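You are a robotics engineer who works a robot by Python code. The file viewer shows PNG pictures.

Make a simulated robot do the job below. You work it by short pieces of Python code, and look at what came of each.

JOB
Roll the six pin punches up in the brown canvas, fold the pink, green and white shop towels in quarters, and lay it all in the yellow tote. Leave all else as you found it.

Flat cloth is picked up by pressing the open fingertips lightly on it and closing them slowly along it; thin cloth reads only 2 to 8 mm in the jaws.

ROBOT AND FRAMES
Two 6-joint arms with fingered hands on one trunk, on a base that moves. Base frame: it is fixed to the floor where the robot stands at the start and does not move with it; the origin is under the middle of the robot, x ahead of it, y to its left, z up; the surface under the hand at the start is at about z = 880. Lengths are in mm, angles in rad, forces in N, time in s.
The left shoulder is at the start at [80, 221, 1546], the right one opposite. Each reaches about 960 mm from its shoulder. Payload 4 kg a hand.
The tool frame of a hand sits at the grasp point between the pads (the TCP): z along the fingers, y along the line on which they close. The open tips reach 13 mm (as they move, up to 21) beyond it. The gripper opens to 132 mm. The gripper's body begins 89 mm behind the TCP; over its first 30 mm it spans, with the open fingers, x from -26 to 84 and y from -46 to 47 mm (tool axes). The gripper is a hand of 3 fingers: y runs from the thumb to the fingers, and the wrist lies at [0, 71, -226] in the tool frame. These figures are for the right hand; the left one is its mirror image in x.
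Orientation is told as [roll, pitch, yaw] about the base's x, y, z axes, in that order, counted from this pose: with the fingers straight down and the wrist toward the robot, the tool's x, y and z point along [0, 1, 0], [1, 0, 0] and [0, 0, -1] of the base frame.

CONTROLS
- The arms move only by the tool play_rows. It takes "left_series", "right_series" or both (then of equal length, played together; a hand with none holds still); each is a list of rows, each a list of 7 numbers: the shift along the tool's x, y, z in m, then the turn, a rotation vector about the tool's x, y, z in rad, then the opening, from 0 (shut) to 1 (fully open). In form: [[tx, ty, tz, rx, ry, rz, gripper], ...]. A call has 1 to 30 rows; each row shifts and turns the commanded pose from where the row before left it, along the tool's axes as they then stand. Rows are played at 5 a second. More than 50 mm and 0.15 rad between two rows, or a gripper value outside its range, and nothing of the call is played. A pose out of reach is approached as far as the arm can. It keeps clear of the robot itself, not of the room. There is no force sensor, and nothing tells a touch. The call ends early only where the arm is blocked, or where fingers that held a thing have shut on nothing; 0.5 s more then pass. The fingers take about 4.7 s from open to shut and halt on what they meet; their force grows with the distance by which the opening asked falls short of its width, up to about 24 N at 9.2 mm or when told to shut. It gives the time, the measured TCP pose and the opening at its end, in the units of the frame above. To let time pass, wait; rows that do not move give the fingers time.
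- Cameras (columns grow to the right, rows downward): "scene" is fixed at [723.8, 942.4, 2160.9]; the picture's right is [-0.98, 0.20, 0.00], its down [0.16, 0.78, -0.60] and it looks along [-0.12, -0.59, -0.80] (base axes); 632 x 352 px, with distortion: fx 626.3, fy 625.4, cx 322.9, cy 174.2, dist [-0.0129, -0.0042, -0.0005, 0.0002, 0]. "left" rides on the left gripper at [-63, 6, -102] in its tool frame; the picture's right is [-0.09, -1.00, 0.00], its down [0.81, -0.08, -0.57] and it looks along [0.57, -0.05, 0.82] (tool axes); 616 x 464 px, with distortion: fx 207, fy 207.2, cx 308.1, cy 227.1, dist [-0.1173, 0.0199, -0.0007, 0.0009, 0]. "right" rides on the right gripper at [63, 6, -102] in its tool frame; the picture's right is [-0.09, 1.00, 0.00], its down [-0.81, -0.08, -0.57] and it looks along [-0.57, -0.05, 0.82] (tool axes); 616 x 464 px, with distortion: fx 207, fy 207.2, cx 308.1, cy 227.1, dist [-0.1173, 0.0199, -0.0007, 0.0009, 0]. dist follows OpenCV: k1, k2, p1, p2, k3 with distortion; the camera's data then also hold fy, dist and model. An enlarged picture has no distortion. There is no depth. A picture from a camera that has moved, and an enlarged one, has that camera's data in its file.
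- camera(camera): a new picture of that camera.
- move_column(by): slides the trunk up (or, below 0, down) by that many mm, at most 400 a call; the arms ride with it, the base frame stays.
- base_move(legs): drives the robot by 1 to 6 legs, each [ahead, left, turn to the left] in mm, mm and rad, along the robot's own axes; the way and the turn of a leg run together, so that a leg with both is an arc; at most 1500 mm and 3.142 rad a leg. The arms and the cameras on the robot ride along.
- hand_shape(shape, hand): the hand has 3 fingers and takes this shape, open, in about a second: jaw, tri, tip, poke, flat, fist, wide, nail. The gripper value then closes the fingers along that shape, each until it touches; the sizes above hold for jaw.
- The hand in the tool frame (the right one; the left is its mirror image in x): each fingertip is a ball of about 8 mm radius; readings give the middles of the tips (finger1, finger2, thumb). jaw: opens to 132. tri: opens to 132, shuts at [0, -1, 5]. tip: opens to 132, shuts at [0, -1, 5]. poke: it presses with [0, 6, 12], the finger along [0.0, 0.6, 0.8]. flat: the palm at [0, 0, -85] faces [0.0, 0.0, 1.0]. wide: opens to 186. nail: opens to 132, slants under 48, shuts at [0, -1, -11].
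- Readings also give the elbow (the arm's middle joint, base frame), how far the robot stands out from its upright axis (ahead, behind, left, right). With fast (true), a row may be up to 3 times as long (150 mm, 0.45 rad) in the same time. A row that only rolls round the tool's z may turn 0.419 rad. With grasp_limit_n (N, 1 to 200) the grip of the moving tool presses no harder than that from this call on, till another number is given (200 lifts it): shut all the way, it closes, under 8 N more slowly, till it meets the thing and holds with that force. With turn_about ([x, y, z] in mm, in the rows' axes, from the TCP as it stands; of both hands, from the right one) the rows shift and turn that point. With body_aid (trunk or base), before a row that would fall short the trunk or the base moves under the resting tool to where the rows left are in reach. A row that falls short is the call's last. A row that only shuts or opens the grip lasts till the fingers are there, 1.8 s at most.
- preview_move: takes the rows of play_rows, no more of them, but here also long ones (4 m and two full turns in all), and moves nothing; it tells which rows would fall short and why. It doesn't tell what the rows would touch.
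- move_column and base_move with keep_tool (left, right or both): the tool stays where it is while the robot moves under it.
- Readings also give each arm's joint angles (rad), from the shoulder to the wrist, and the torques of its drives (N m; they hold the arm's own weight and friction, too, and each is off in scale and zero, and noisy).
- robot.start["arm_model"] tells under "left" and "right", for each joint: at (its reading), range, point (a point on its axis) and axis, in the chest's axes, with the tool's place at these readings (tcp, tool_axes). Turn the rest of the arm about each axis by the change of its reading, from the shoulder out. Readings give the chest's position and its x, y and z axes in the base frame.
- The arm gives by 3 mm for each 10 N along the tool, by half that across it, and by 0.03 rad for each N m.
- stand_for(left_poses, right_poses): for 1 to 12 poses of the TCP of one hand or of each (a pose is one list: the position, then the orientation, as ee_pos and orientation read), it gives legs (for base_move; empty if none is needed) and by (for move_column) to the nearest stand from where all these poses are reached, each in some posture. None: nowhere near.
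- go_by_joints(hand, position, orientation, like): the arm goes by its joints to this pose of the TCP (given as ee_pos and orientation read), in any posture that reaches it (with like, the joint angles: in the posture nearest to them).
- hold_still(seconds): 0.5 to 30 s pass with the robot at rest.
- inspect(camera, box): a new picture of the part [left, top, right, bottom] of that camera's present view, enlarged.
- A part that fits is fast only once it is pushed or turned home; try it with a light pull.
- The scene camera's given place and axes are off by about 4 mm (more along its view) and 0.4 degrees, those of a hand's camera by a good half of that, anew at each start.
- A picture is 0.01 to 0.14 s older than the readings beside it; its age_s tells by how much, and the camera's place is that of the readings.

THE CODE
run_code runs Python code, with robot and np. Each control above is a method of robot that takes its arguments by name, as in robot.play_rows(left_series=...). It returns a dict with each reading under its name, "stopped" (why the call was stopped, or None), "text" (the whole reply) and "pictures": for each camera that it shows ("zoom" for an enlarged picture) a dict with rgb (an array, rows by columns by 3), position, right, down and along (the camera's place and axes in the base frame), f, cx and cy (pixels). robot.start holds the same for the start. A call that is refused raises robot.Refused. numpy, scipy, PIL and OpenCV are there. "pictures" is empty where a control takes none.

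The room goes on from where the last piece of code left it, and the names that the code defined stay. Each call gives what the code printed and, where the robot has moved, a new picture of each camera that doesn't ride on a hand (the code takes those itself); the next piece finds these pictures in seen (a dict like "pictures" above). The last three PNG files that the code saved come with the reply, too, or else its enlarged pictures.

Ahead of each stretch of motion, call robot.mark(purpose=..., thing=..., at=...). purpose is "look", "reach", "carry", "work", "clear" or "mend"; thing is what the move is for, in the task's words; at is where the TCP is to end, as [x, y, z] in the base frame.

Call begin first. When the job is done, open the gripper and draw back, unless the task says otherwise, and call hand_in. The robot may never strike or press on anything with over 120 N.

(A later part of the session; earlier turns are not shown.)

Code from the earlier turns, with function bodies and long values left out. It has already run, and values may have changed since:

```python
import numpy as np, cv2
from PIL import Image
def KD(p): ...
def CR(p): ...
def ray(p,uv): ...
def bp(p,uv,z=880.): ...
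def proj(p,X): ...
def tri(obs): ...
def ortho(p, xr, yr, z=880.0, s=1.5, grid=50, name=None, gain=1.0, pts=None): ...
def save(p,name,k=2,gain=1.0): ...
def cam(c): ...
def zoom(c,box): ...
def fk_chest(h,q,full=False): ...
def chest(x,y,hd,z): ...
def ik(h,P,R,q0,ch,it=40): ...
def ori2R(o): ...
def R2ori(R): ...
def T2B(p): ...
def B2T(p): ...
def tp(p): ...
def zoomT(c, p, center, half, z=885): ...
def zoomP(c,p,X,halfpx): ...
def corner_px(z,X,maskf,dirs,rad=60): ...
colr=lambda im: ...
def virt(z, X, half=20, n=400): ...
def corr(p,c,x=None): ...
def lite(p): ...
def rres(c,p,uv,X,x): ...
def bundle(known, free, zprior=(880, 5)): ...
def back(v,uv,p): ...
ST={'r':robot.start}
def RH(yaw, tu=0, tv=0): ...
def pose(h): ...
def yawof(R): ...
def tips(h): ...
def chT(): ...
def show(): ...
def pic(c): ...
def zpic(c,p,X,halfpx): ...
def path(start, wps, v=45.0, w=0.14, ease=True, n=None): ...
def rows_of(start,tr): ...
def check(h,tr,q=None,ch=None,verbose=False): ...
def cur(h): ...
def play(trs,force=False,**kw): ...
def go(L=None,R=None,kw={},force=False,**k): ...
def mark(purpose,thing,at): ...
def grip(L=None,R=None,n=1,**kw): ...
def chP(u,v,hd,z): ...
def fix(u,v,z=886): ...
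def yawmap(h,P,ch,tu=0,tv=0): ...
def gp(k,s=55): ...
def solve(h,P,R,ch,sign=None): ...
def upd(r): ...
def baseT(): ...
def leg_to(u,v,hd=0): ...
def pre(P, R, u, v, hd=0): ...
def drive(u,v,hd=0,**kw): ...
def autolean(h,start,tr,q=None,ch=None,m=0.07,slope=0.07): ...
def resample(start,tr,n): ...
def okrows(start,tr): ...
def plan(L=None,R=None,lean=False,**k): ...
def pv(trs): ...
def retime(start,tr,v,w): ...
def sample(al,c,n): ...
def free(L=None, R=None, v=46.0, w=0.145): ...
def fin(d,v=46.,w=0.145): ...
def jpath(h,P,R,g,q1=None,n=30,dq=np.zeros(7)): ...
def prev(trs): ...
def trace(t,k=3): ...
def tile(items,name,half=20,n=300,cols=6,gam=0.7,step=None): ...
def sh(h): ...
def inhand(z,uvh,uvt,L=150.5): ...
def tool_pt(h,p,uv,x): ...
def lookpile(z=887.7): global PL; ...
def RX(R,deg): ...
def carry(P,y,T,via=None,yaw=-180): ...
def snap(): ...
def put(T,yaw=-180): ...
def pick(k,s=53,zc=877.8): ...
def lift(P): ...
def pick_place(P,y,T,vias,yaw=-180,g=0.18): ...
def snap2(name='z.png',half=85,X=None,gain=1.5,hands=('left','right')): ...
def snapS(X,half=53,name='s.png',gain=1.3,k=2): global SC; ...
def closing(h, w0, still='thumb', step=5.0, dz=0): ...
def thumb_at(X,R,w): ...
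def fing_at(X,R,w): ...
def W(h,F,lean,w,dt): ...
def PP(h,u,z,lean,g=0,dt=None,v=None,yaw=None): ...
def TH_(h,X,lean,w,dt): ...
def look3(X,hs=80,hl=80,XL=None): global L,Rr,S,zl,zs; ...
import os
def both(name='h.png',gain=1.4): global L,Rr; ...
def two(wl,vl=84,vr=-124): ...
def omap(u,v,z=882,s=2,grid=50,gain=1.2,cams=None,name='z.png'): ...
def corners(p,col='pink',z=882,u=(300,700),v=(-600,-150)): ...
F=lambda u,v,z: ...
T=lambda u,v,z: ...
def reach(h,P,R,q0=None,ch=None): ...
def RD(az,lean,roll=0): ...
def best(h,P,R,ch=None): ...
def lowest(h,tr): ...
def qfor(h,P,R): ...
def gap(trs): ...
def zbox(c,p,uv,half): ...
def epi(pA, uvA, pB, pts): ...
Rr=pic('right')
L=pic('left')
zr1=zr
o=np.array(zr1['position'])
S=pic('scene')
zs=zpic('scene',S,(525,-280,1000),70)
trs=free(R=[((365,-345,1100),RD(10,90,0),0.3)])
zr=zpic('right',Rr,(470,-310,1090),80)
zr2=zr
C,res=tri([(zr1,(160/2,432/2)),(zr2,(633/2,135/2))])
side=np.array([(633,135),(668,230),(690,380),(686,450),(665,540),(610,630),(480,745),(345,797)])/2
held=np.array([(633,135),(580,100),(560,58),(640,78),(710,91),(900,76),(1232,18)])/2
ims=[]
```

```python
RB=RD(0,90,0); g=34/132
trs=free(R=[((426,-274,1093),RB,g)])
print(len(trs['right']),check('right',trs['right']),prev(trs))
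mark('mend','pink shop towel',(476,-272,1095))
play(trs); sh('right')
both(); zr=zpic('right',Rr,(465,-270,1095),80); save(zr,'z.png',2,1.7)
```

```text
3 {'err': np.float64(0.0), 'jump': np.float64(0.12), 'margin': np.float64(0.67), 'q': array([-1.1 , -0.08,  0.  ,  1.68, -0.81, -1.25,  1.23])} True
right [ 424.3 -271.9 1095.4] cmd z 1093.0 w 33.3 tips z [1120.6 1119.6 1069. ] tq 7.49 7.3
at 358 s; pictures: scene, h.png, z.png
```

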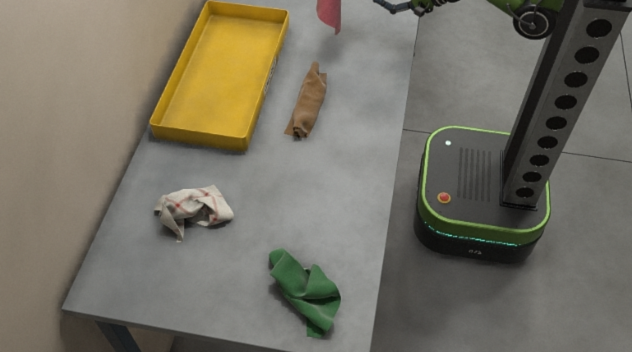

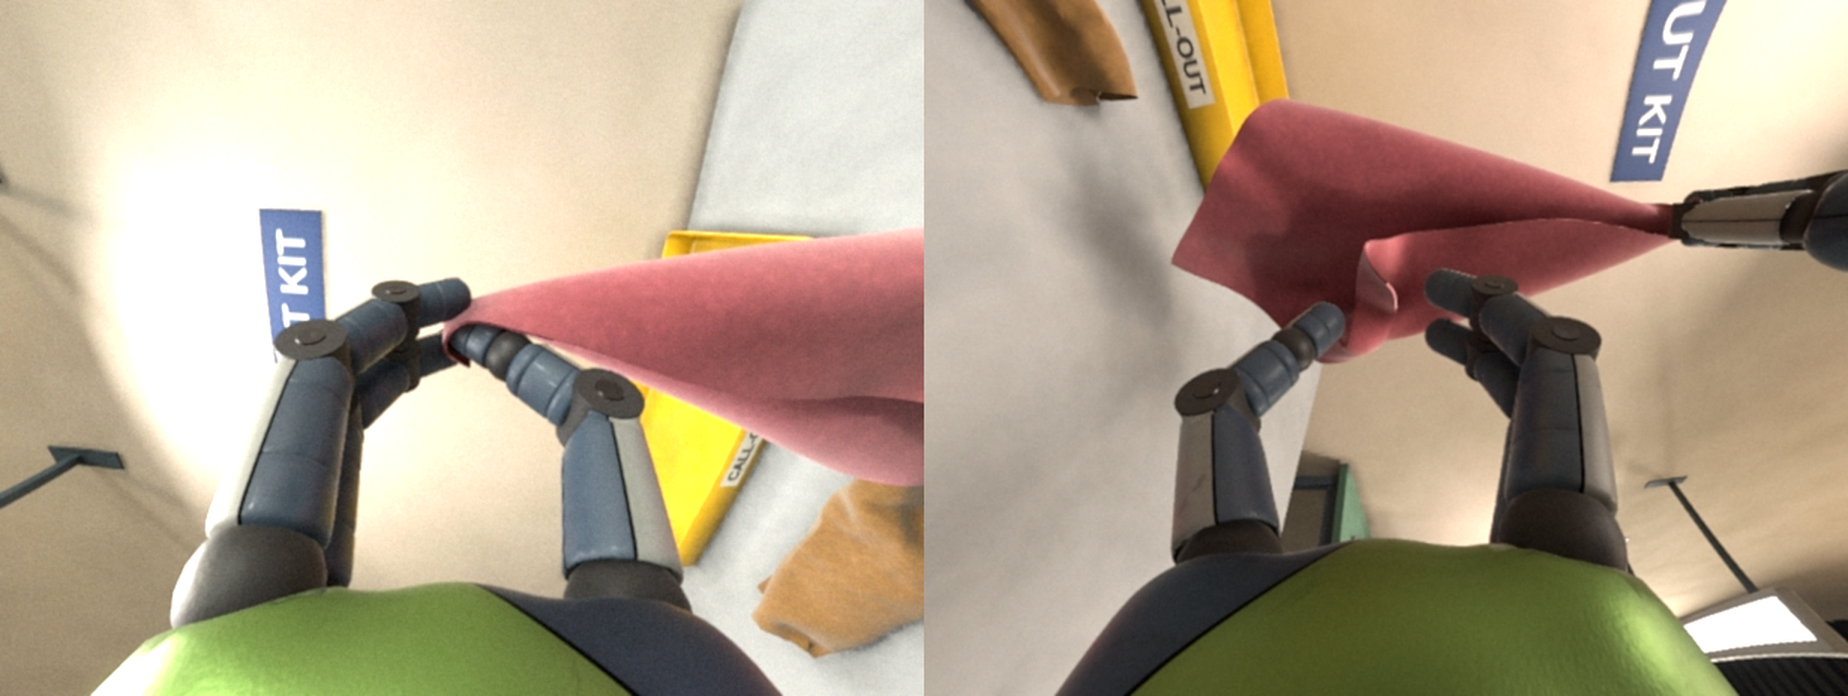

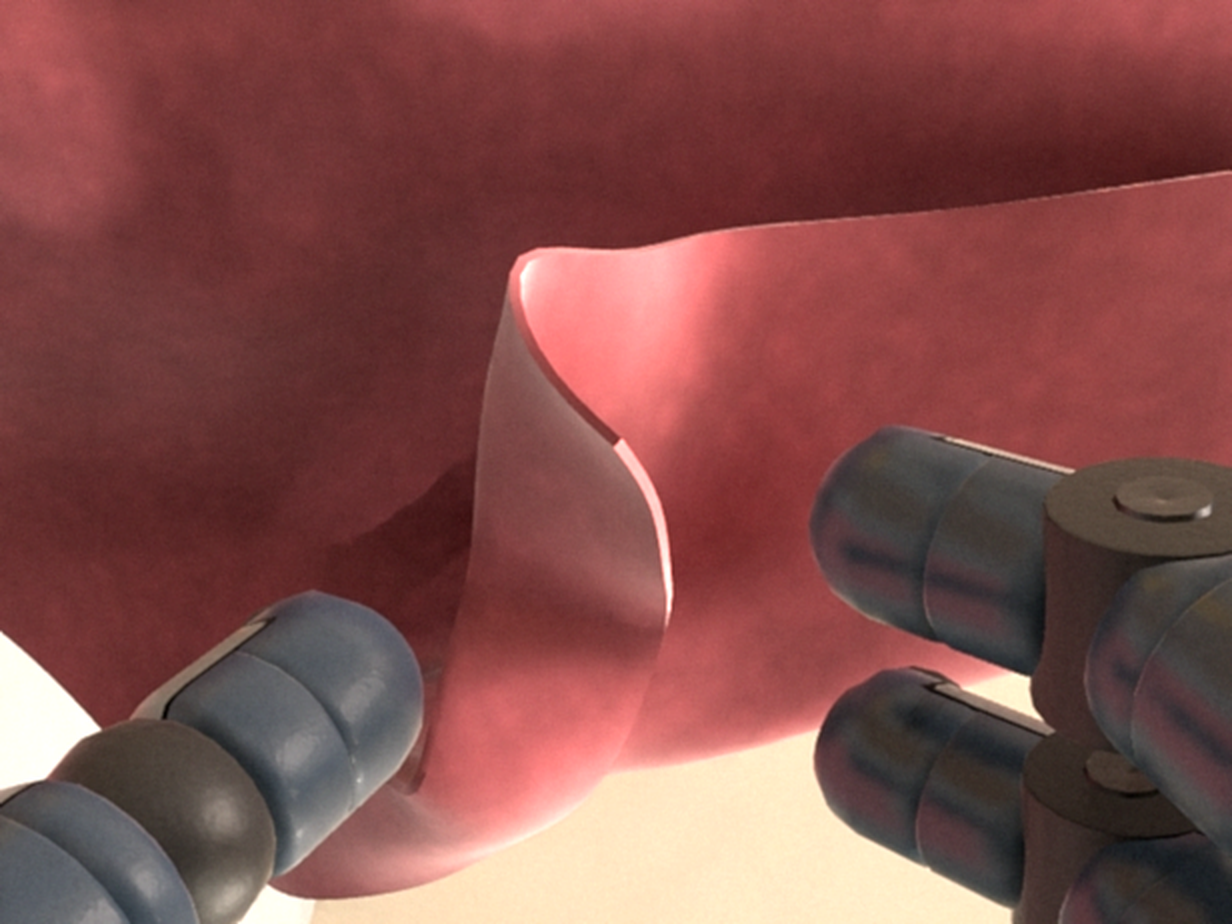

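```python
zr3=zr
for obs in ([(zr1,(80,216)),(zr3,(309,220.5))],[(zr2,(316.5,67.5)),(zr3,(309,220.5))],[(zr1,(80,216)),(zr2,(316.5,67.5)),(zr3,(309,220.5))]):
    C,res=tri(obs); print(C.round(1),np.round(res,1))
side=np.array([(618,441),(655,510),(671,590),(662,650),(610,770),(500,850)])/2
for uv in [(240,400),(330,378),(460,367),(520,388)]: print('side',uv,epi(zr1,np.array(uv)/2,zr3,side))
held=np.array([(618,441),(555,380),(520,310),(515,268),(540,247),(640,248),(740,228),(1232,170)])/2
for uv in [(200,460),(230,475),(322,372),(350,270)]: print('held',uv,epi(zr1,np.array(uv)/2,zr3,held))
```

```text
[ 458.1 -262.7 1095.6] [0.4 0.4]
[ 466.4 -266.2 1095. ] [0.1 0.1]
[ 458.3 -264.9 1095.7] [1.3 2.4 1.9]
side (240, 400) (array([ 465.1, -273.6, 1098.8]), np.float64(3.2))
side (330, 378) (array([ 476.3, -278.8, 1099.1]), np.float64(5.7))
side (460, 367) (array([ 486.4, -294.6, 1098.6]), np.float64(0.2))
side (520, 388) (array([ 486.9, -305.2, 1096. ]), np.float64(0.5))
held (200, 460) (array([ 463.5, -259.6, 1090.7]), np.float64(0.1))
held (230, 475) (array([ 471.4, -251.6, 1086. ]), np.float64(0.0))
held (322, 372) (array([ 492.1, -253.4, 1095.9]), np.float64(1.1))
held (350, 270) (array([ 501.9, -255.9, 1108.3]), np.float64(0.9))
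at 358 s; pictures: none, as the robot has not moved
```

```python
trs=plan(R=[((481,-269,1090),RB,g,-4),(None,None,0.0,-6),(None,None,0,-1)])
play(trs); sh('right')
both(); zr=zpic('right',Rr,(480,-268,1093),80); save(zr,'z.png',2,1.7)
```

```text
right [ 479.6 -266.3 1092.2] cmd z 1090.0 w 7.2 tips z [1099.6 1098.1 1088.7] tq 8.38 7.69
at 364 s; pictures: scene, h.png, z.png
```

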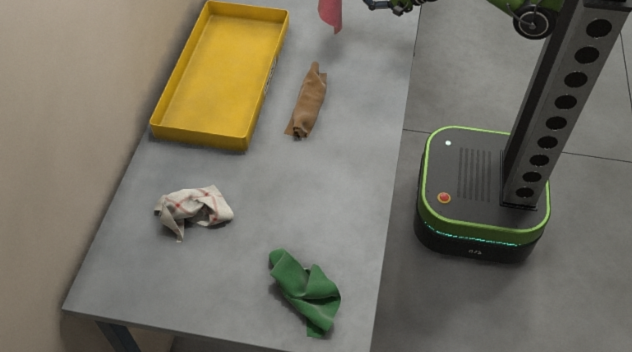

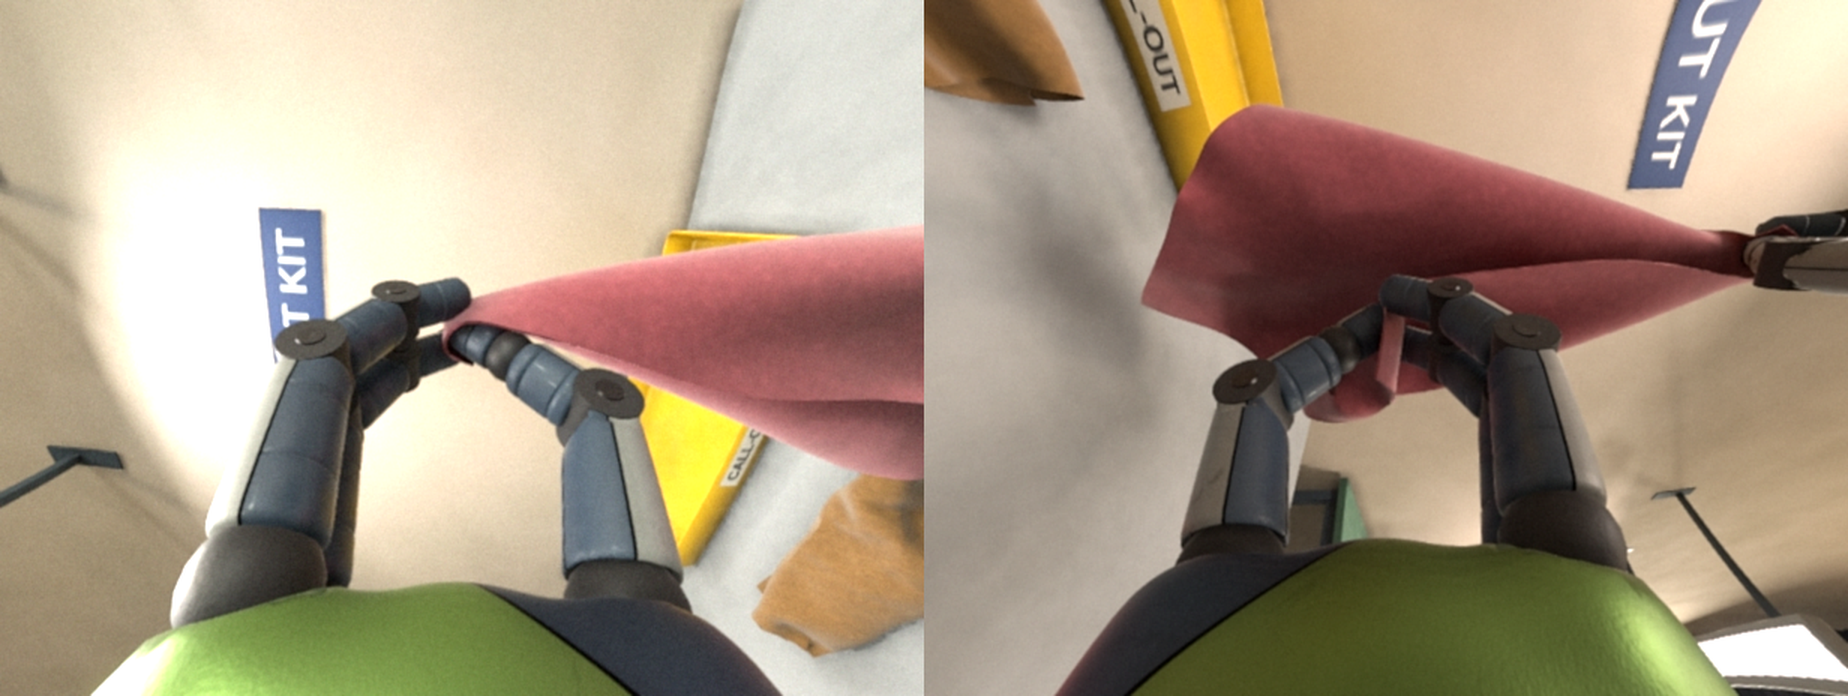

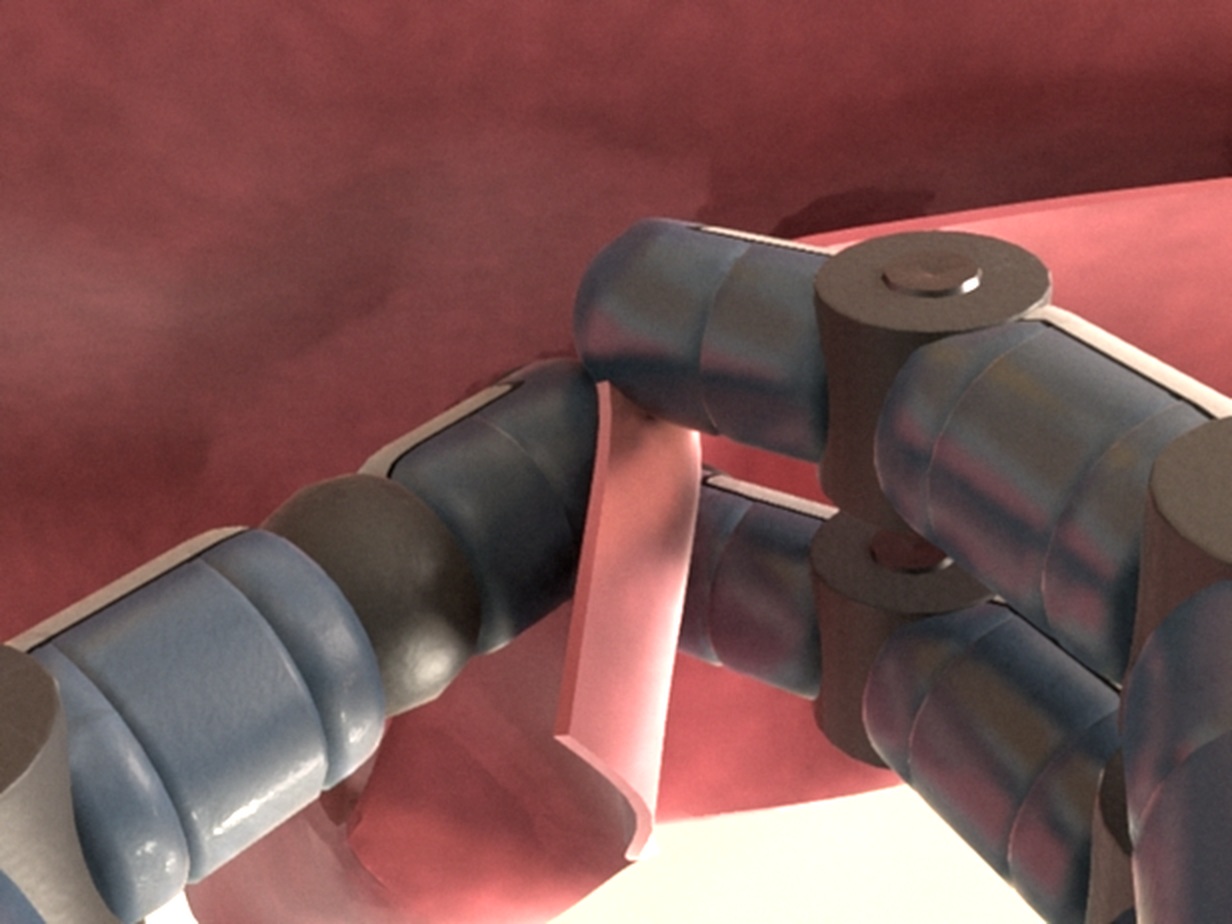

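```python
trs=plan(L=[((490,-245,1295),RD(-10,90,0),0,-5),((425,-236,1225),RD(-5,88,0),0,-6)],R=[((455,-410,1140),RD(14,90,0),0,-5),((425,-496,1223),RD(28,88,0),0,-6)])
for h in trs: print(len(trs[h]),check(h,trs[h]))
print(gap(trs),[round(np.linalg.norm(a[0]-b[0])) for a,b in zip(trs['left'],trs['right'])])
mark('work','pink shop towel',(425,-496,1223))
if prev(trs): play(trs)
sh('left'); sh('right')
both(); snapS((440,-280,1000),70)
```

```text
11 {'err': np.float64(0.0), 'jump': np.float64(0.07), 'margin': np.float64(0.09), 'q': array([-0.41, -0.53,  0.  ,  2.44, -0.26, -1.12,  0.33])}
11 {'err': np.float64(0.0), 'jump': np.float64(0.2), 'margin': np.float64(0.14), 'q': array([ 0.08, -0.51,  0.  ,  2.43,  0.43, -1.2 , -0.56])}
78 [221, 220, 221, 225, 229, 233, 237, 242, 247, 253, 260]
left [ 422.6 -238.1 1227.2] cmd z 1225.0 w 3.5 tips z [1232.1 1230.1 1222.3] tq -2.63 6.91 
right [ 423.1 -493.1 1224.8] cmd z 1223.0 w 5.8 tips z [1230.2 1230.6 1221.5] tq 0.08 7.85
at 369 s; pictures: scene, h.png, s.png
```

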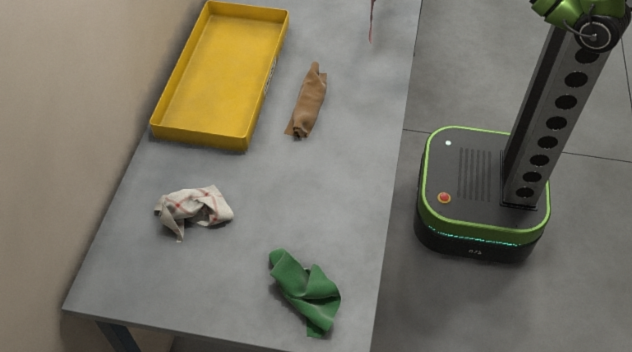

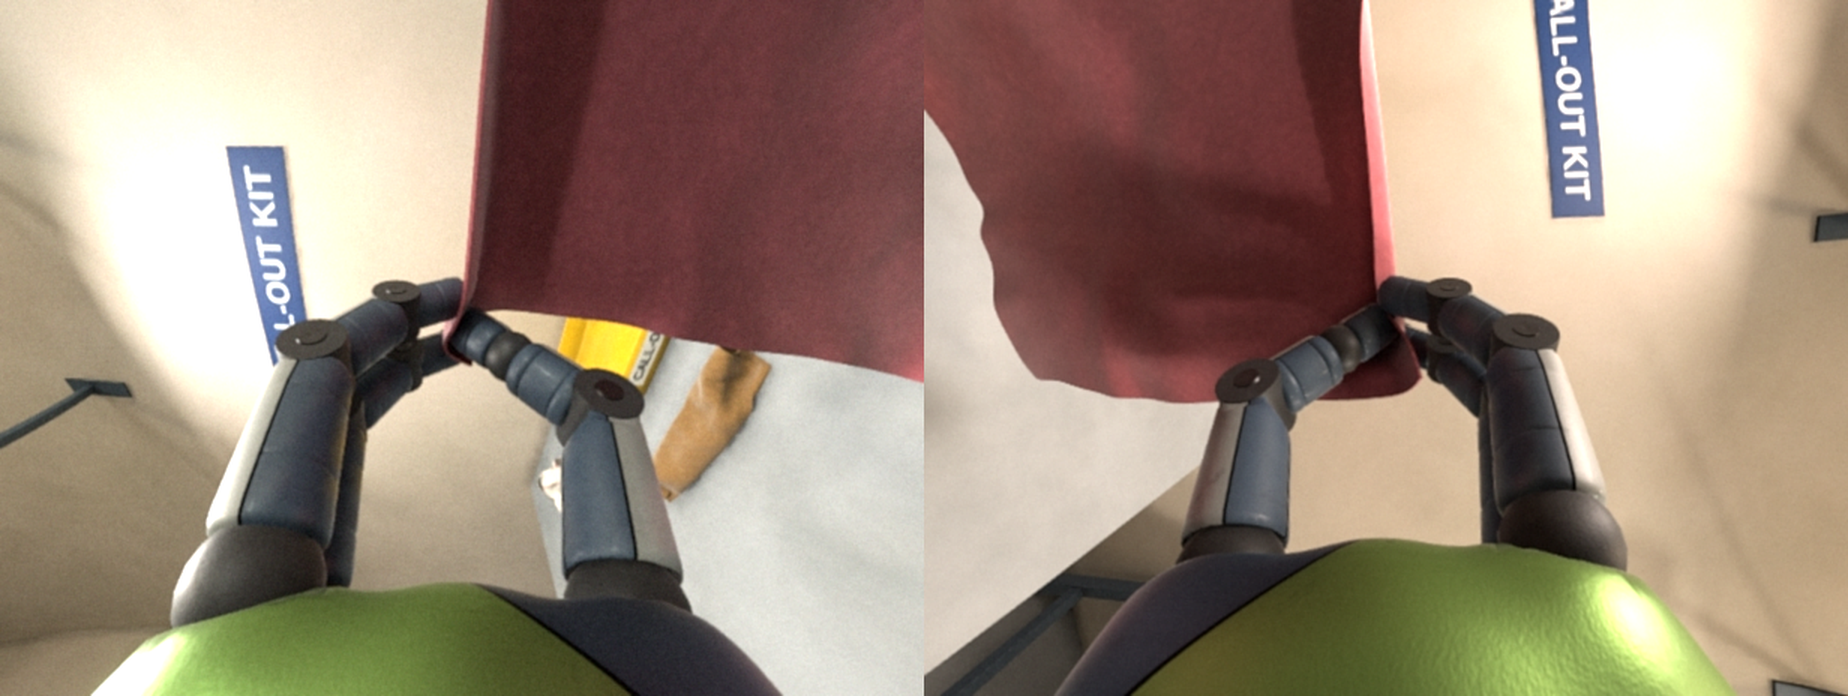

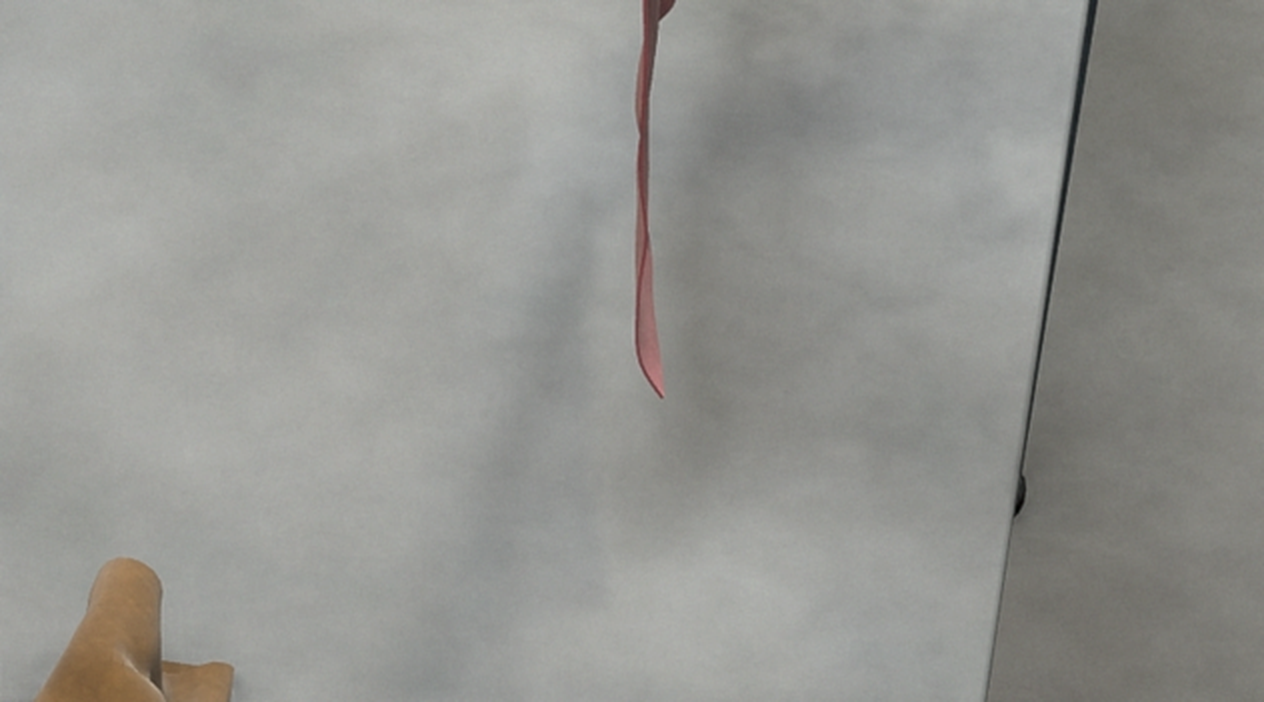

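```python
def pair(wl,vl,vr,azl,azr,dzl=0,dzr=0,dul=0,dur=0):
    return dict(L=[((u+dul,vl,z+dzl),RD(azl,l),g,dt) for u,z,l,g,dt in wl],R=[((u+dur,vr,z+dzr),RD(azr,l),g,dt) for u,z,l,g,dt in wl])
trs=plan(**pair([(428,1172,86,0,-3),(510,1095,78,0,-5),(600,1019,68,0,-6)],-238,-493,-5,28))
for h in trs: print(len(trs[h]),check(h,trs[h]))
mark('work','pink shop towel',(600,-493,1019))
if prev(trs): play(trs)
sh('left'); sh('right')
both(); S=pic('scene'); zs=zpic('scene',S,(520,-300,900),70); save(zs,'s.png',2,1.2)
omap((400,680),(-560,-190),s=1.7,grid=50,cams=(L,Rr,zs))
```

```text
14 {'err': np.float64(0.0), 'jump': np.float64(0.07), 'margin': np.float64(0.17), 'q': array([-0.2 ,  0.02,  0.  ,  1.59, -0.05, -1.13,  0.12])}
14 {'err': np.float64(0.0), 'jump': np.float64(0.07), 'margin': np.float64(0.18), 'q': array([-0.02,  0.04,  0.  ,  1.57,  0.23, -1.18, -0.5 ])}
left [ 598.9 -239.1 1020.8] cmd z 1019.0 w 3.0 tips z [1024.3 1022.4 1016.3] tq 8.29 6.78 
right [ 599.1 -490.  1020.6] cmd z 1019.0 w 5.1 tips z [1025.5 1025.  1017.8] tq 9.75 7.5
at 372 s; pictures: scene, s.png, _o.png, z.png
```

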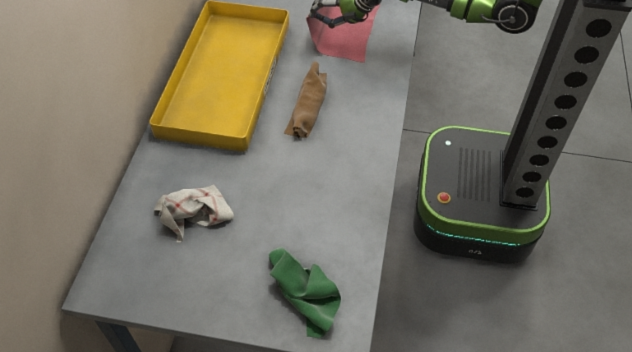

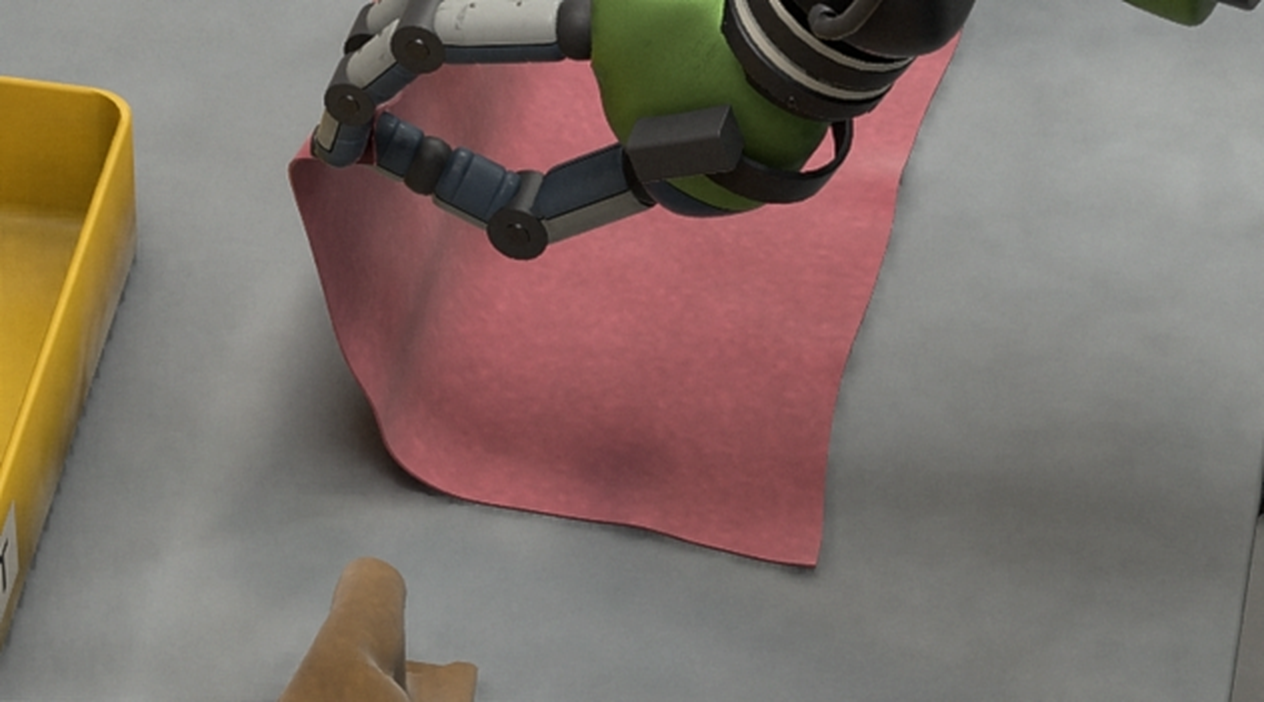

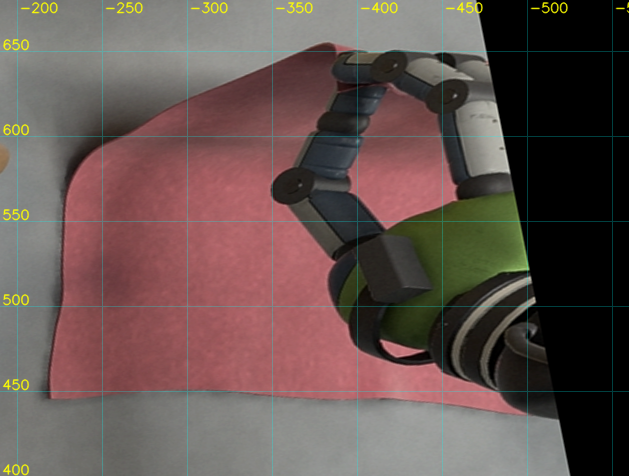

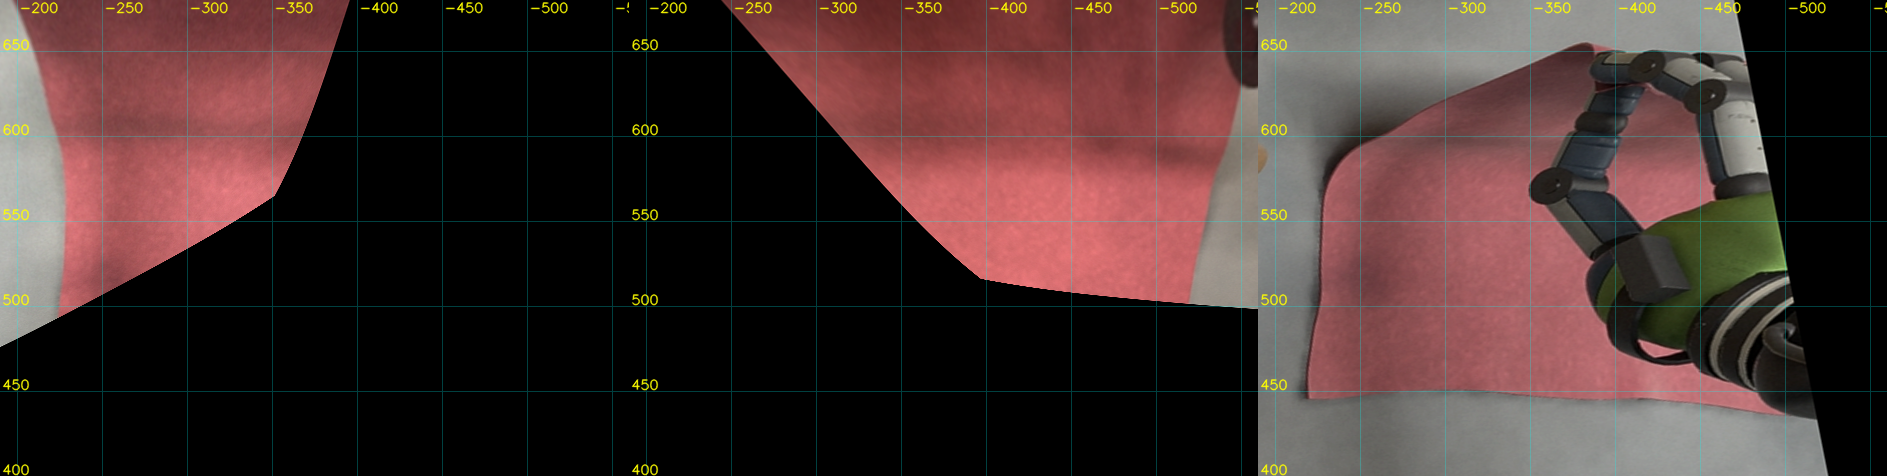

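```python
trs=plan(L=[((u,-239,z),RD(-5,l),0,dt) for u,z,l,dt in[(550,1005,62,-3),(502,966,53,-4),(470,920,46,-4)]],
         R=[((u,-494,z),RD(30,l),0,dt) for u,z,l,dt in[(545,1005,62,-3),(494,966,53,-4),(460,920,46,-4)]])
for h in trs: print(len(trs[h]),check(h,trs[h]))
mark('work','pink shop towel',(460,-494,920))
if prev(trs): play(trs)
sh('left'); sh('right')
both(); S=pic('scene'); zs=zpic('scene',S,(520,-300,900),70); save(zs,'s.png',2,1.2)
omap((400,640),(-560,-190),s=1.7,grid=50,cams=(L,Rr,zs)); os.remove('/tmp/_o.png'); both()
```

```text
11 {'err': np.float64(0.0), 'jump': np.float64(0.04), 'margin': np.float64(0.61), 'q': array([-0.26, -0.13,  0.  ,  1.63, -0.02, -1.4 ,  0.17])}
11 {'err': np.float64(0.0), 'jump': np.float64(0.04), 'margin': np.float64(0.6), 'q': array([-0.11, -0.15,  0.  ,  1.65,  0.04, -1.4 , -0.41])}
left [ 468.  -239.6  921.6] cmd z 920.0 w 2.6 tips z [923.  921.6 919.2] tq 5.18 6.04 
right [ 459.2 -490.6  922. ] cmd z 920.0 w 3.8 tips z [925.6 924.1 921. ] tq 4.76 7.3
at 375 s; pictures: scene, s.png, z.png, h.png
```

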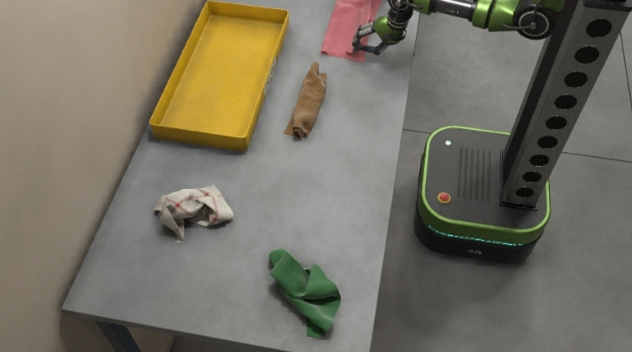

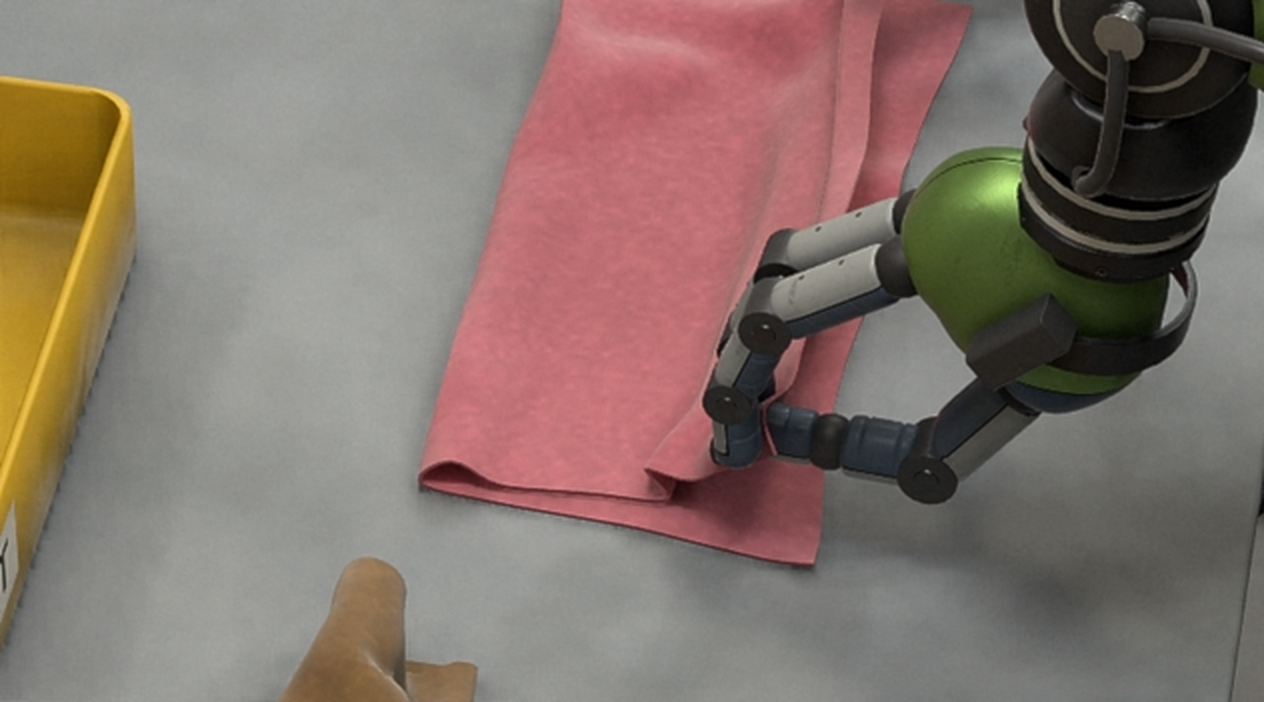

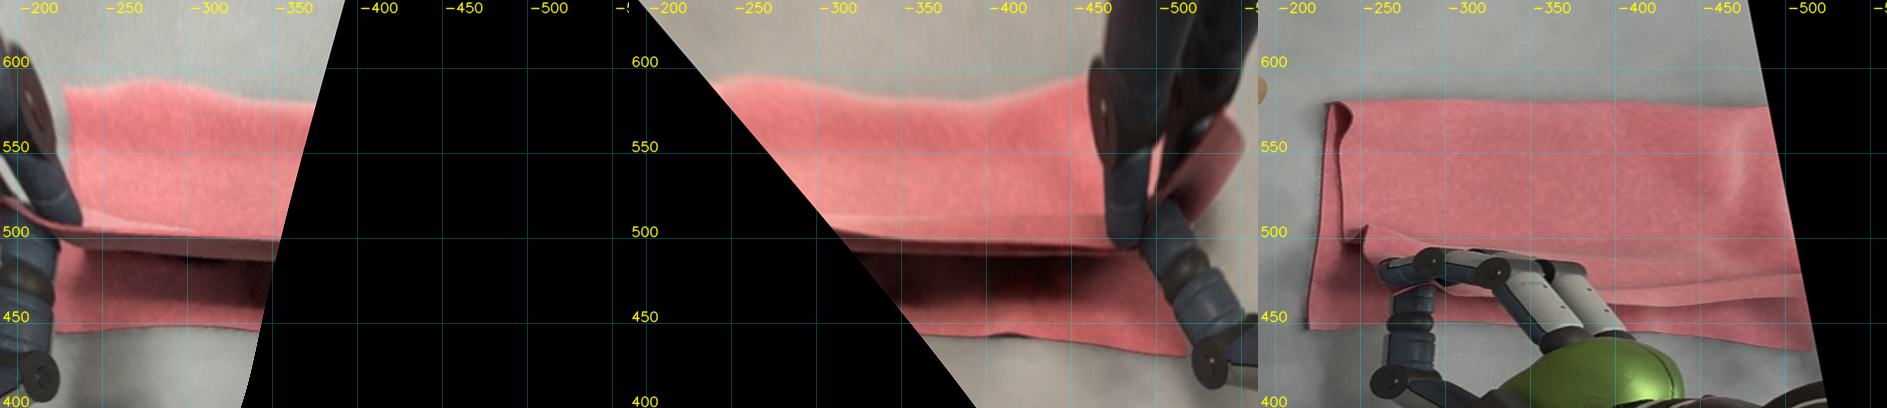

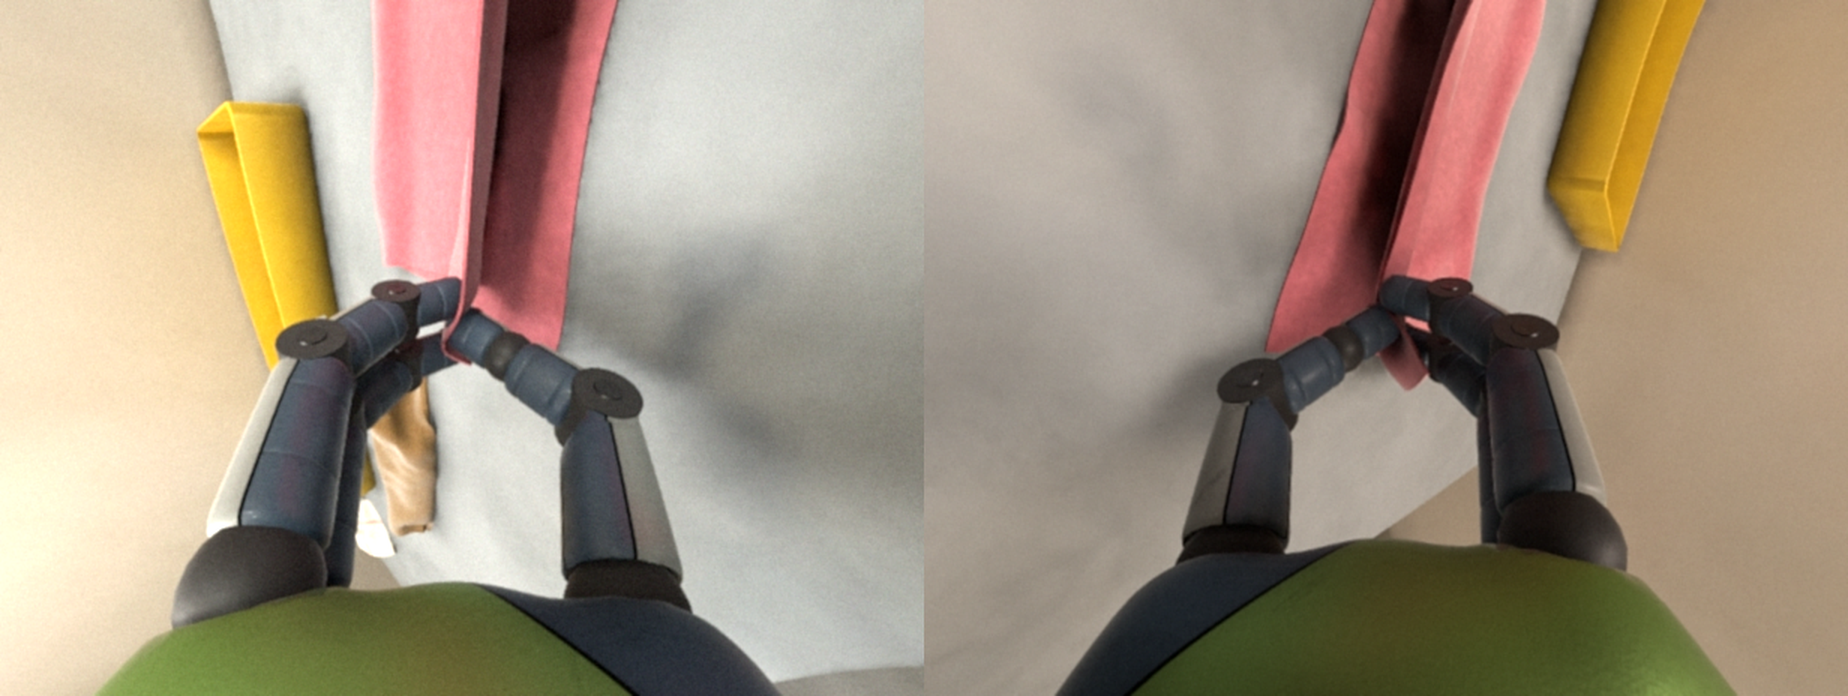

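```python
wl=[(515,970,54,-3),(580,1003,62,-3),(628,996,66,-3)]
trs=plan(L=[((u,-239,z),RD(-5,l),0,dt) for u,z,l,dt in wl],R=[((u-8,-494,z+8),RD(30,l),0,dt) for u,z,l,dt in wl])
for h in trs: print(len(trs[h]),check(h,trs[h]))
mark('work','pink shop towel',(620,-494,1004))
if prev(trs): play(trs)
sh('left'); sh('right')
both(); S=pic('scene'); zs=zpic('scene',S,(520,-300,900),70); save(zs,'s.png',2,1.2)
omap((400,680),(-560,-190),s=1.7,grid=50,cams=(L,Rr,zs)); os.remove('/tmp/_o.png')
```

```text
9 {'err': np.float64(0.0), 'jump': np.float64(0.06), 'margin': np.float64(0.62), 'q': array([-0.19,  0.11,  0.  ,  1.44, -0.04, -1.1 ,  0.11])}
9 {'err': np.float64(0.0), 'jump': np.float64(0.07), 'margin': np.float64(0.59), 'q': array([-0.  ,  0.12,  0.  ,  1.45,  0.23, -1.18, -0.55])}
left [ 625.6 -240.4  997.7] cmd z 996.0 w 2.6 tips z [1001.   999.2  994.7] tq 10.3 7.06 
right [ 618.7 -491.7 1004.9] cmd z 1004.0 w 3.7 tips z [1010.6 1008.6 1003.5] tq 9.99 7.64
at 378 s; pictures: scene, h.png, s.png, z.png
```

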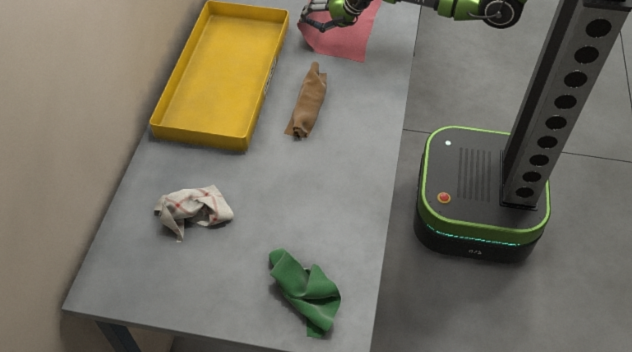

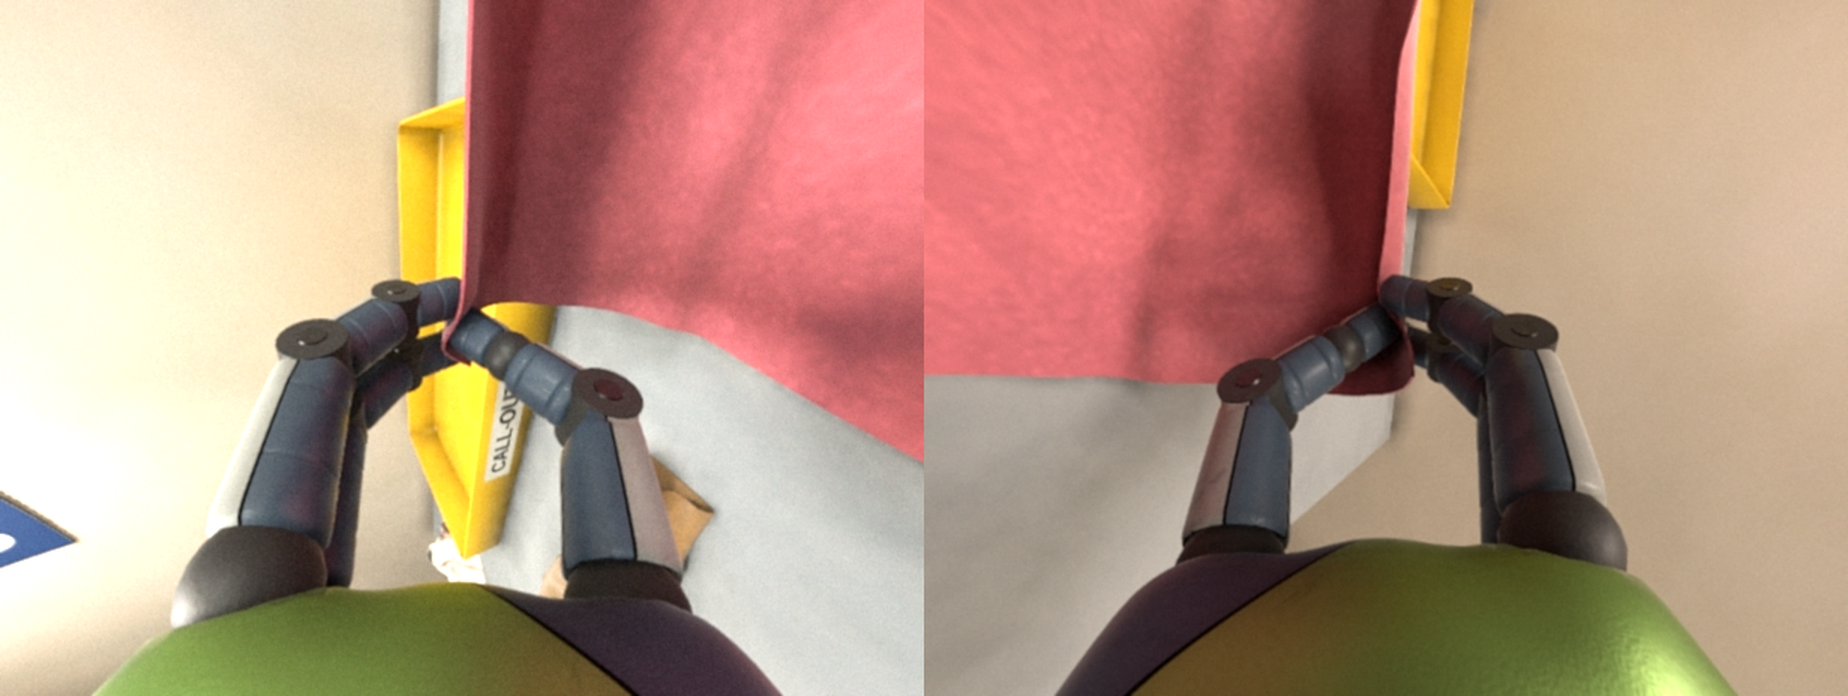

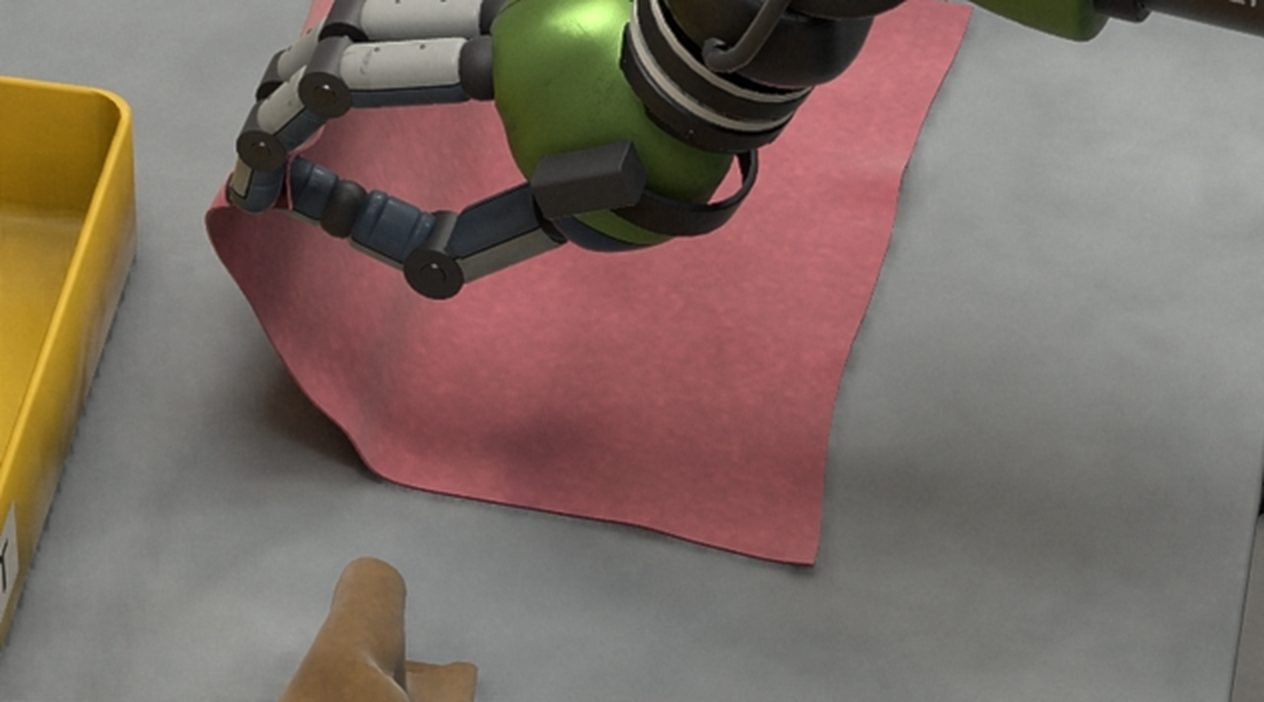

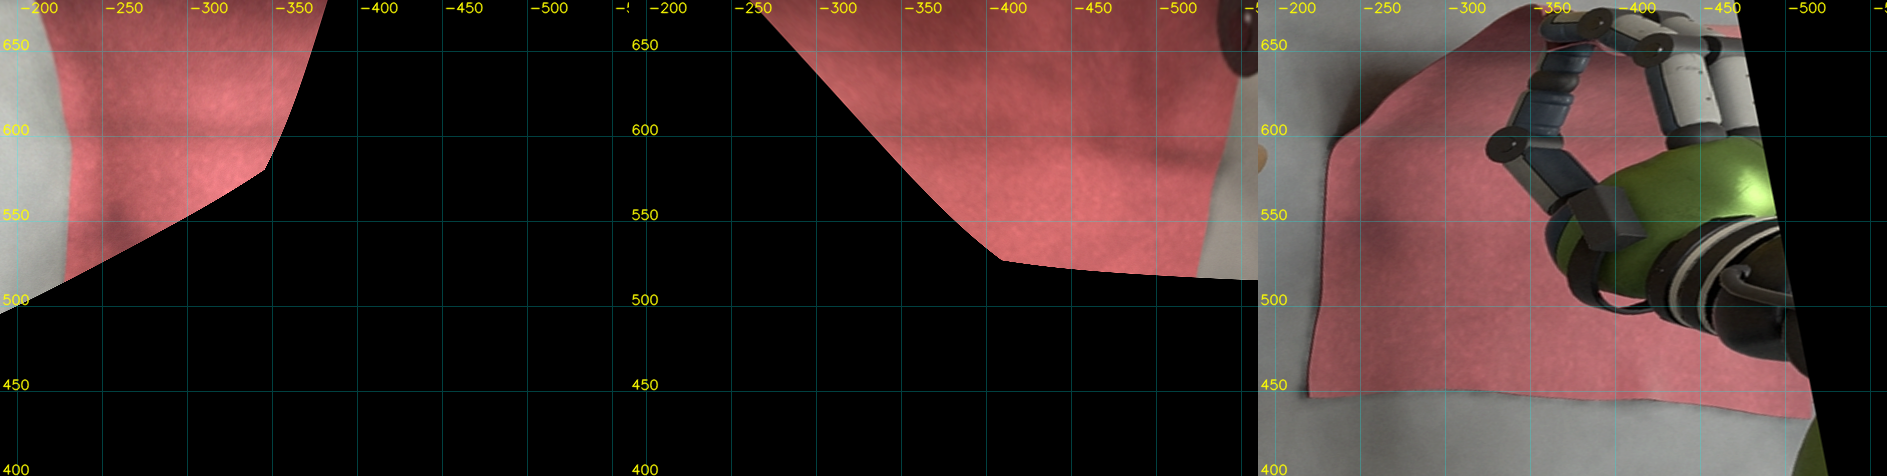

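```python
trs=plan(L=[((u,-239,z),RD(-5,l),0,dt) for u,z,l,dt in[(576,995,62,-3),(517,962,53,-4),(478,922,46,-3),(461,903,45,-3)]],
         R=[((u,-495,z),RD(30,l),0,dt) for u,z,l,dt in[(566,1000,62,-3),(505,964,53,-4),(465,922,46,-3),(448,903,45,-3)]])
for h in trs: print(len(trs[h]),check(h,trs[h]))
mark('work','pink shop towel',(448,-495,903))
if prev(trs): play(trs)
sh('left'); sh('right')
both(); S=pic('scene'); zs=zpic('scene',S,(520,-300,900),70); save(zs,'s.png',2,1.2)
omap((400,640),(-560,-190),s=1.7,grid=50,cams=(L,Rr,zs)); os.remove('/tmp/_o.png')
```

```text
13 {'err': np.float64(0.0), 'jump': np.float64(0.05), 'margin': np.float64(0.61), 'q': array([-0.27, -0.13,  0.  ,  1.59, -0.01, -1.37,  0.17])}
13 {'err': np.float64(0.0), 'jump': np.float64(0.05), 'margin': np.float64(0.6), 'q': array([-0.12, -0.16,  0.  ,  1.62,  0.03, -1.37, -0.4 ])}
left [ 459.3 -239.5  904.2] cmd z 903.0 w 2.6 tips z [905.6 904.2 901.8] tq 4.2 5.96 
right [ 446.5 -490.9  905.1] cmd z 903.0 w 3.7 tips z [908.6 906.3 904.1] tq 4.04 7.43
at 381 s; pictures: scene, h.png, s.png, z.png
```

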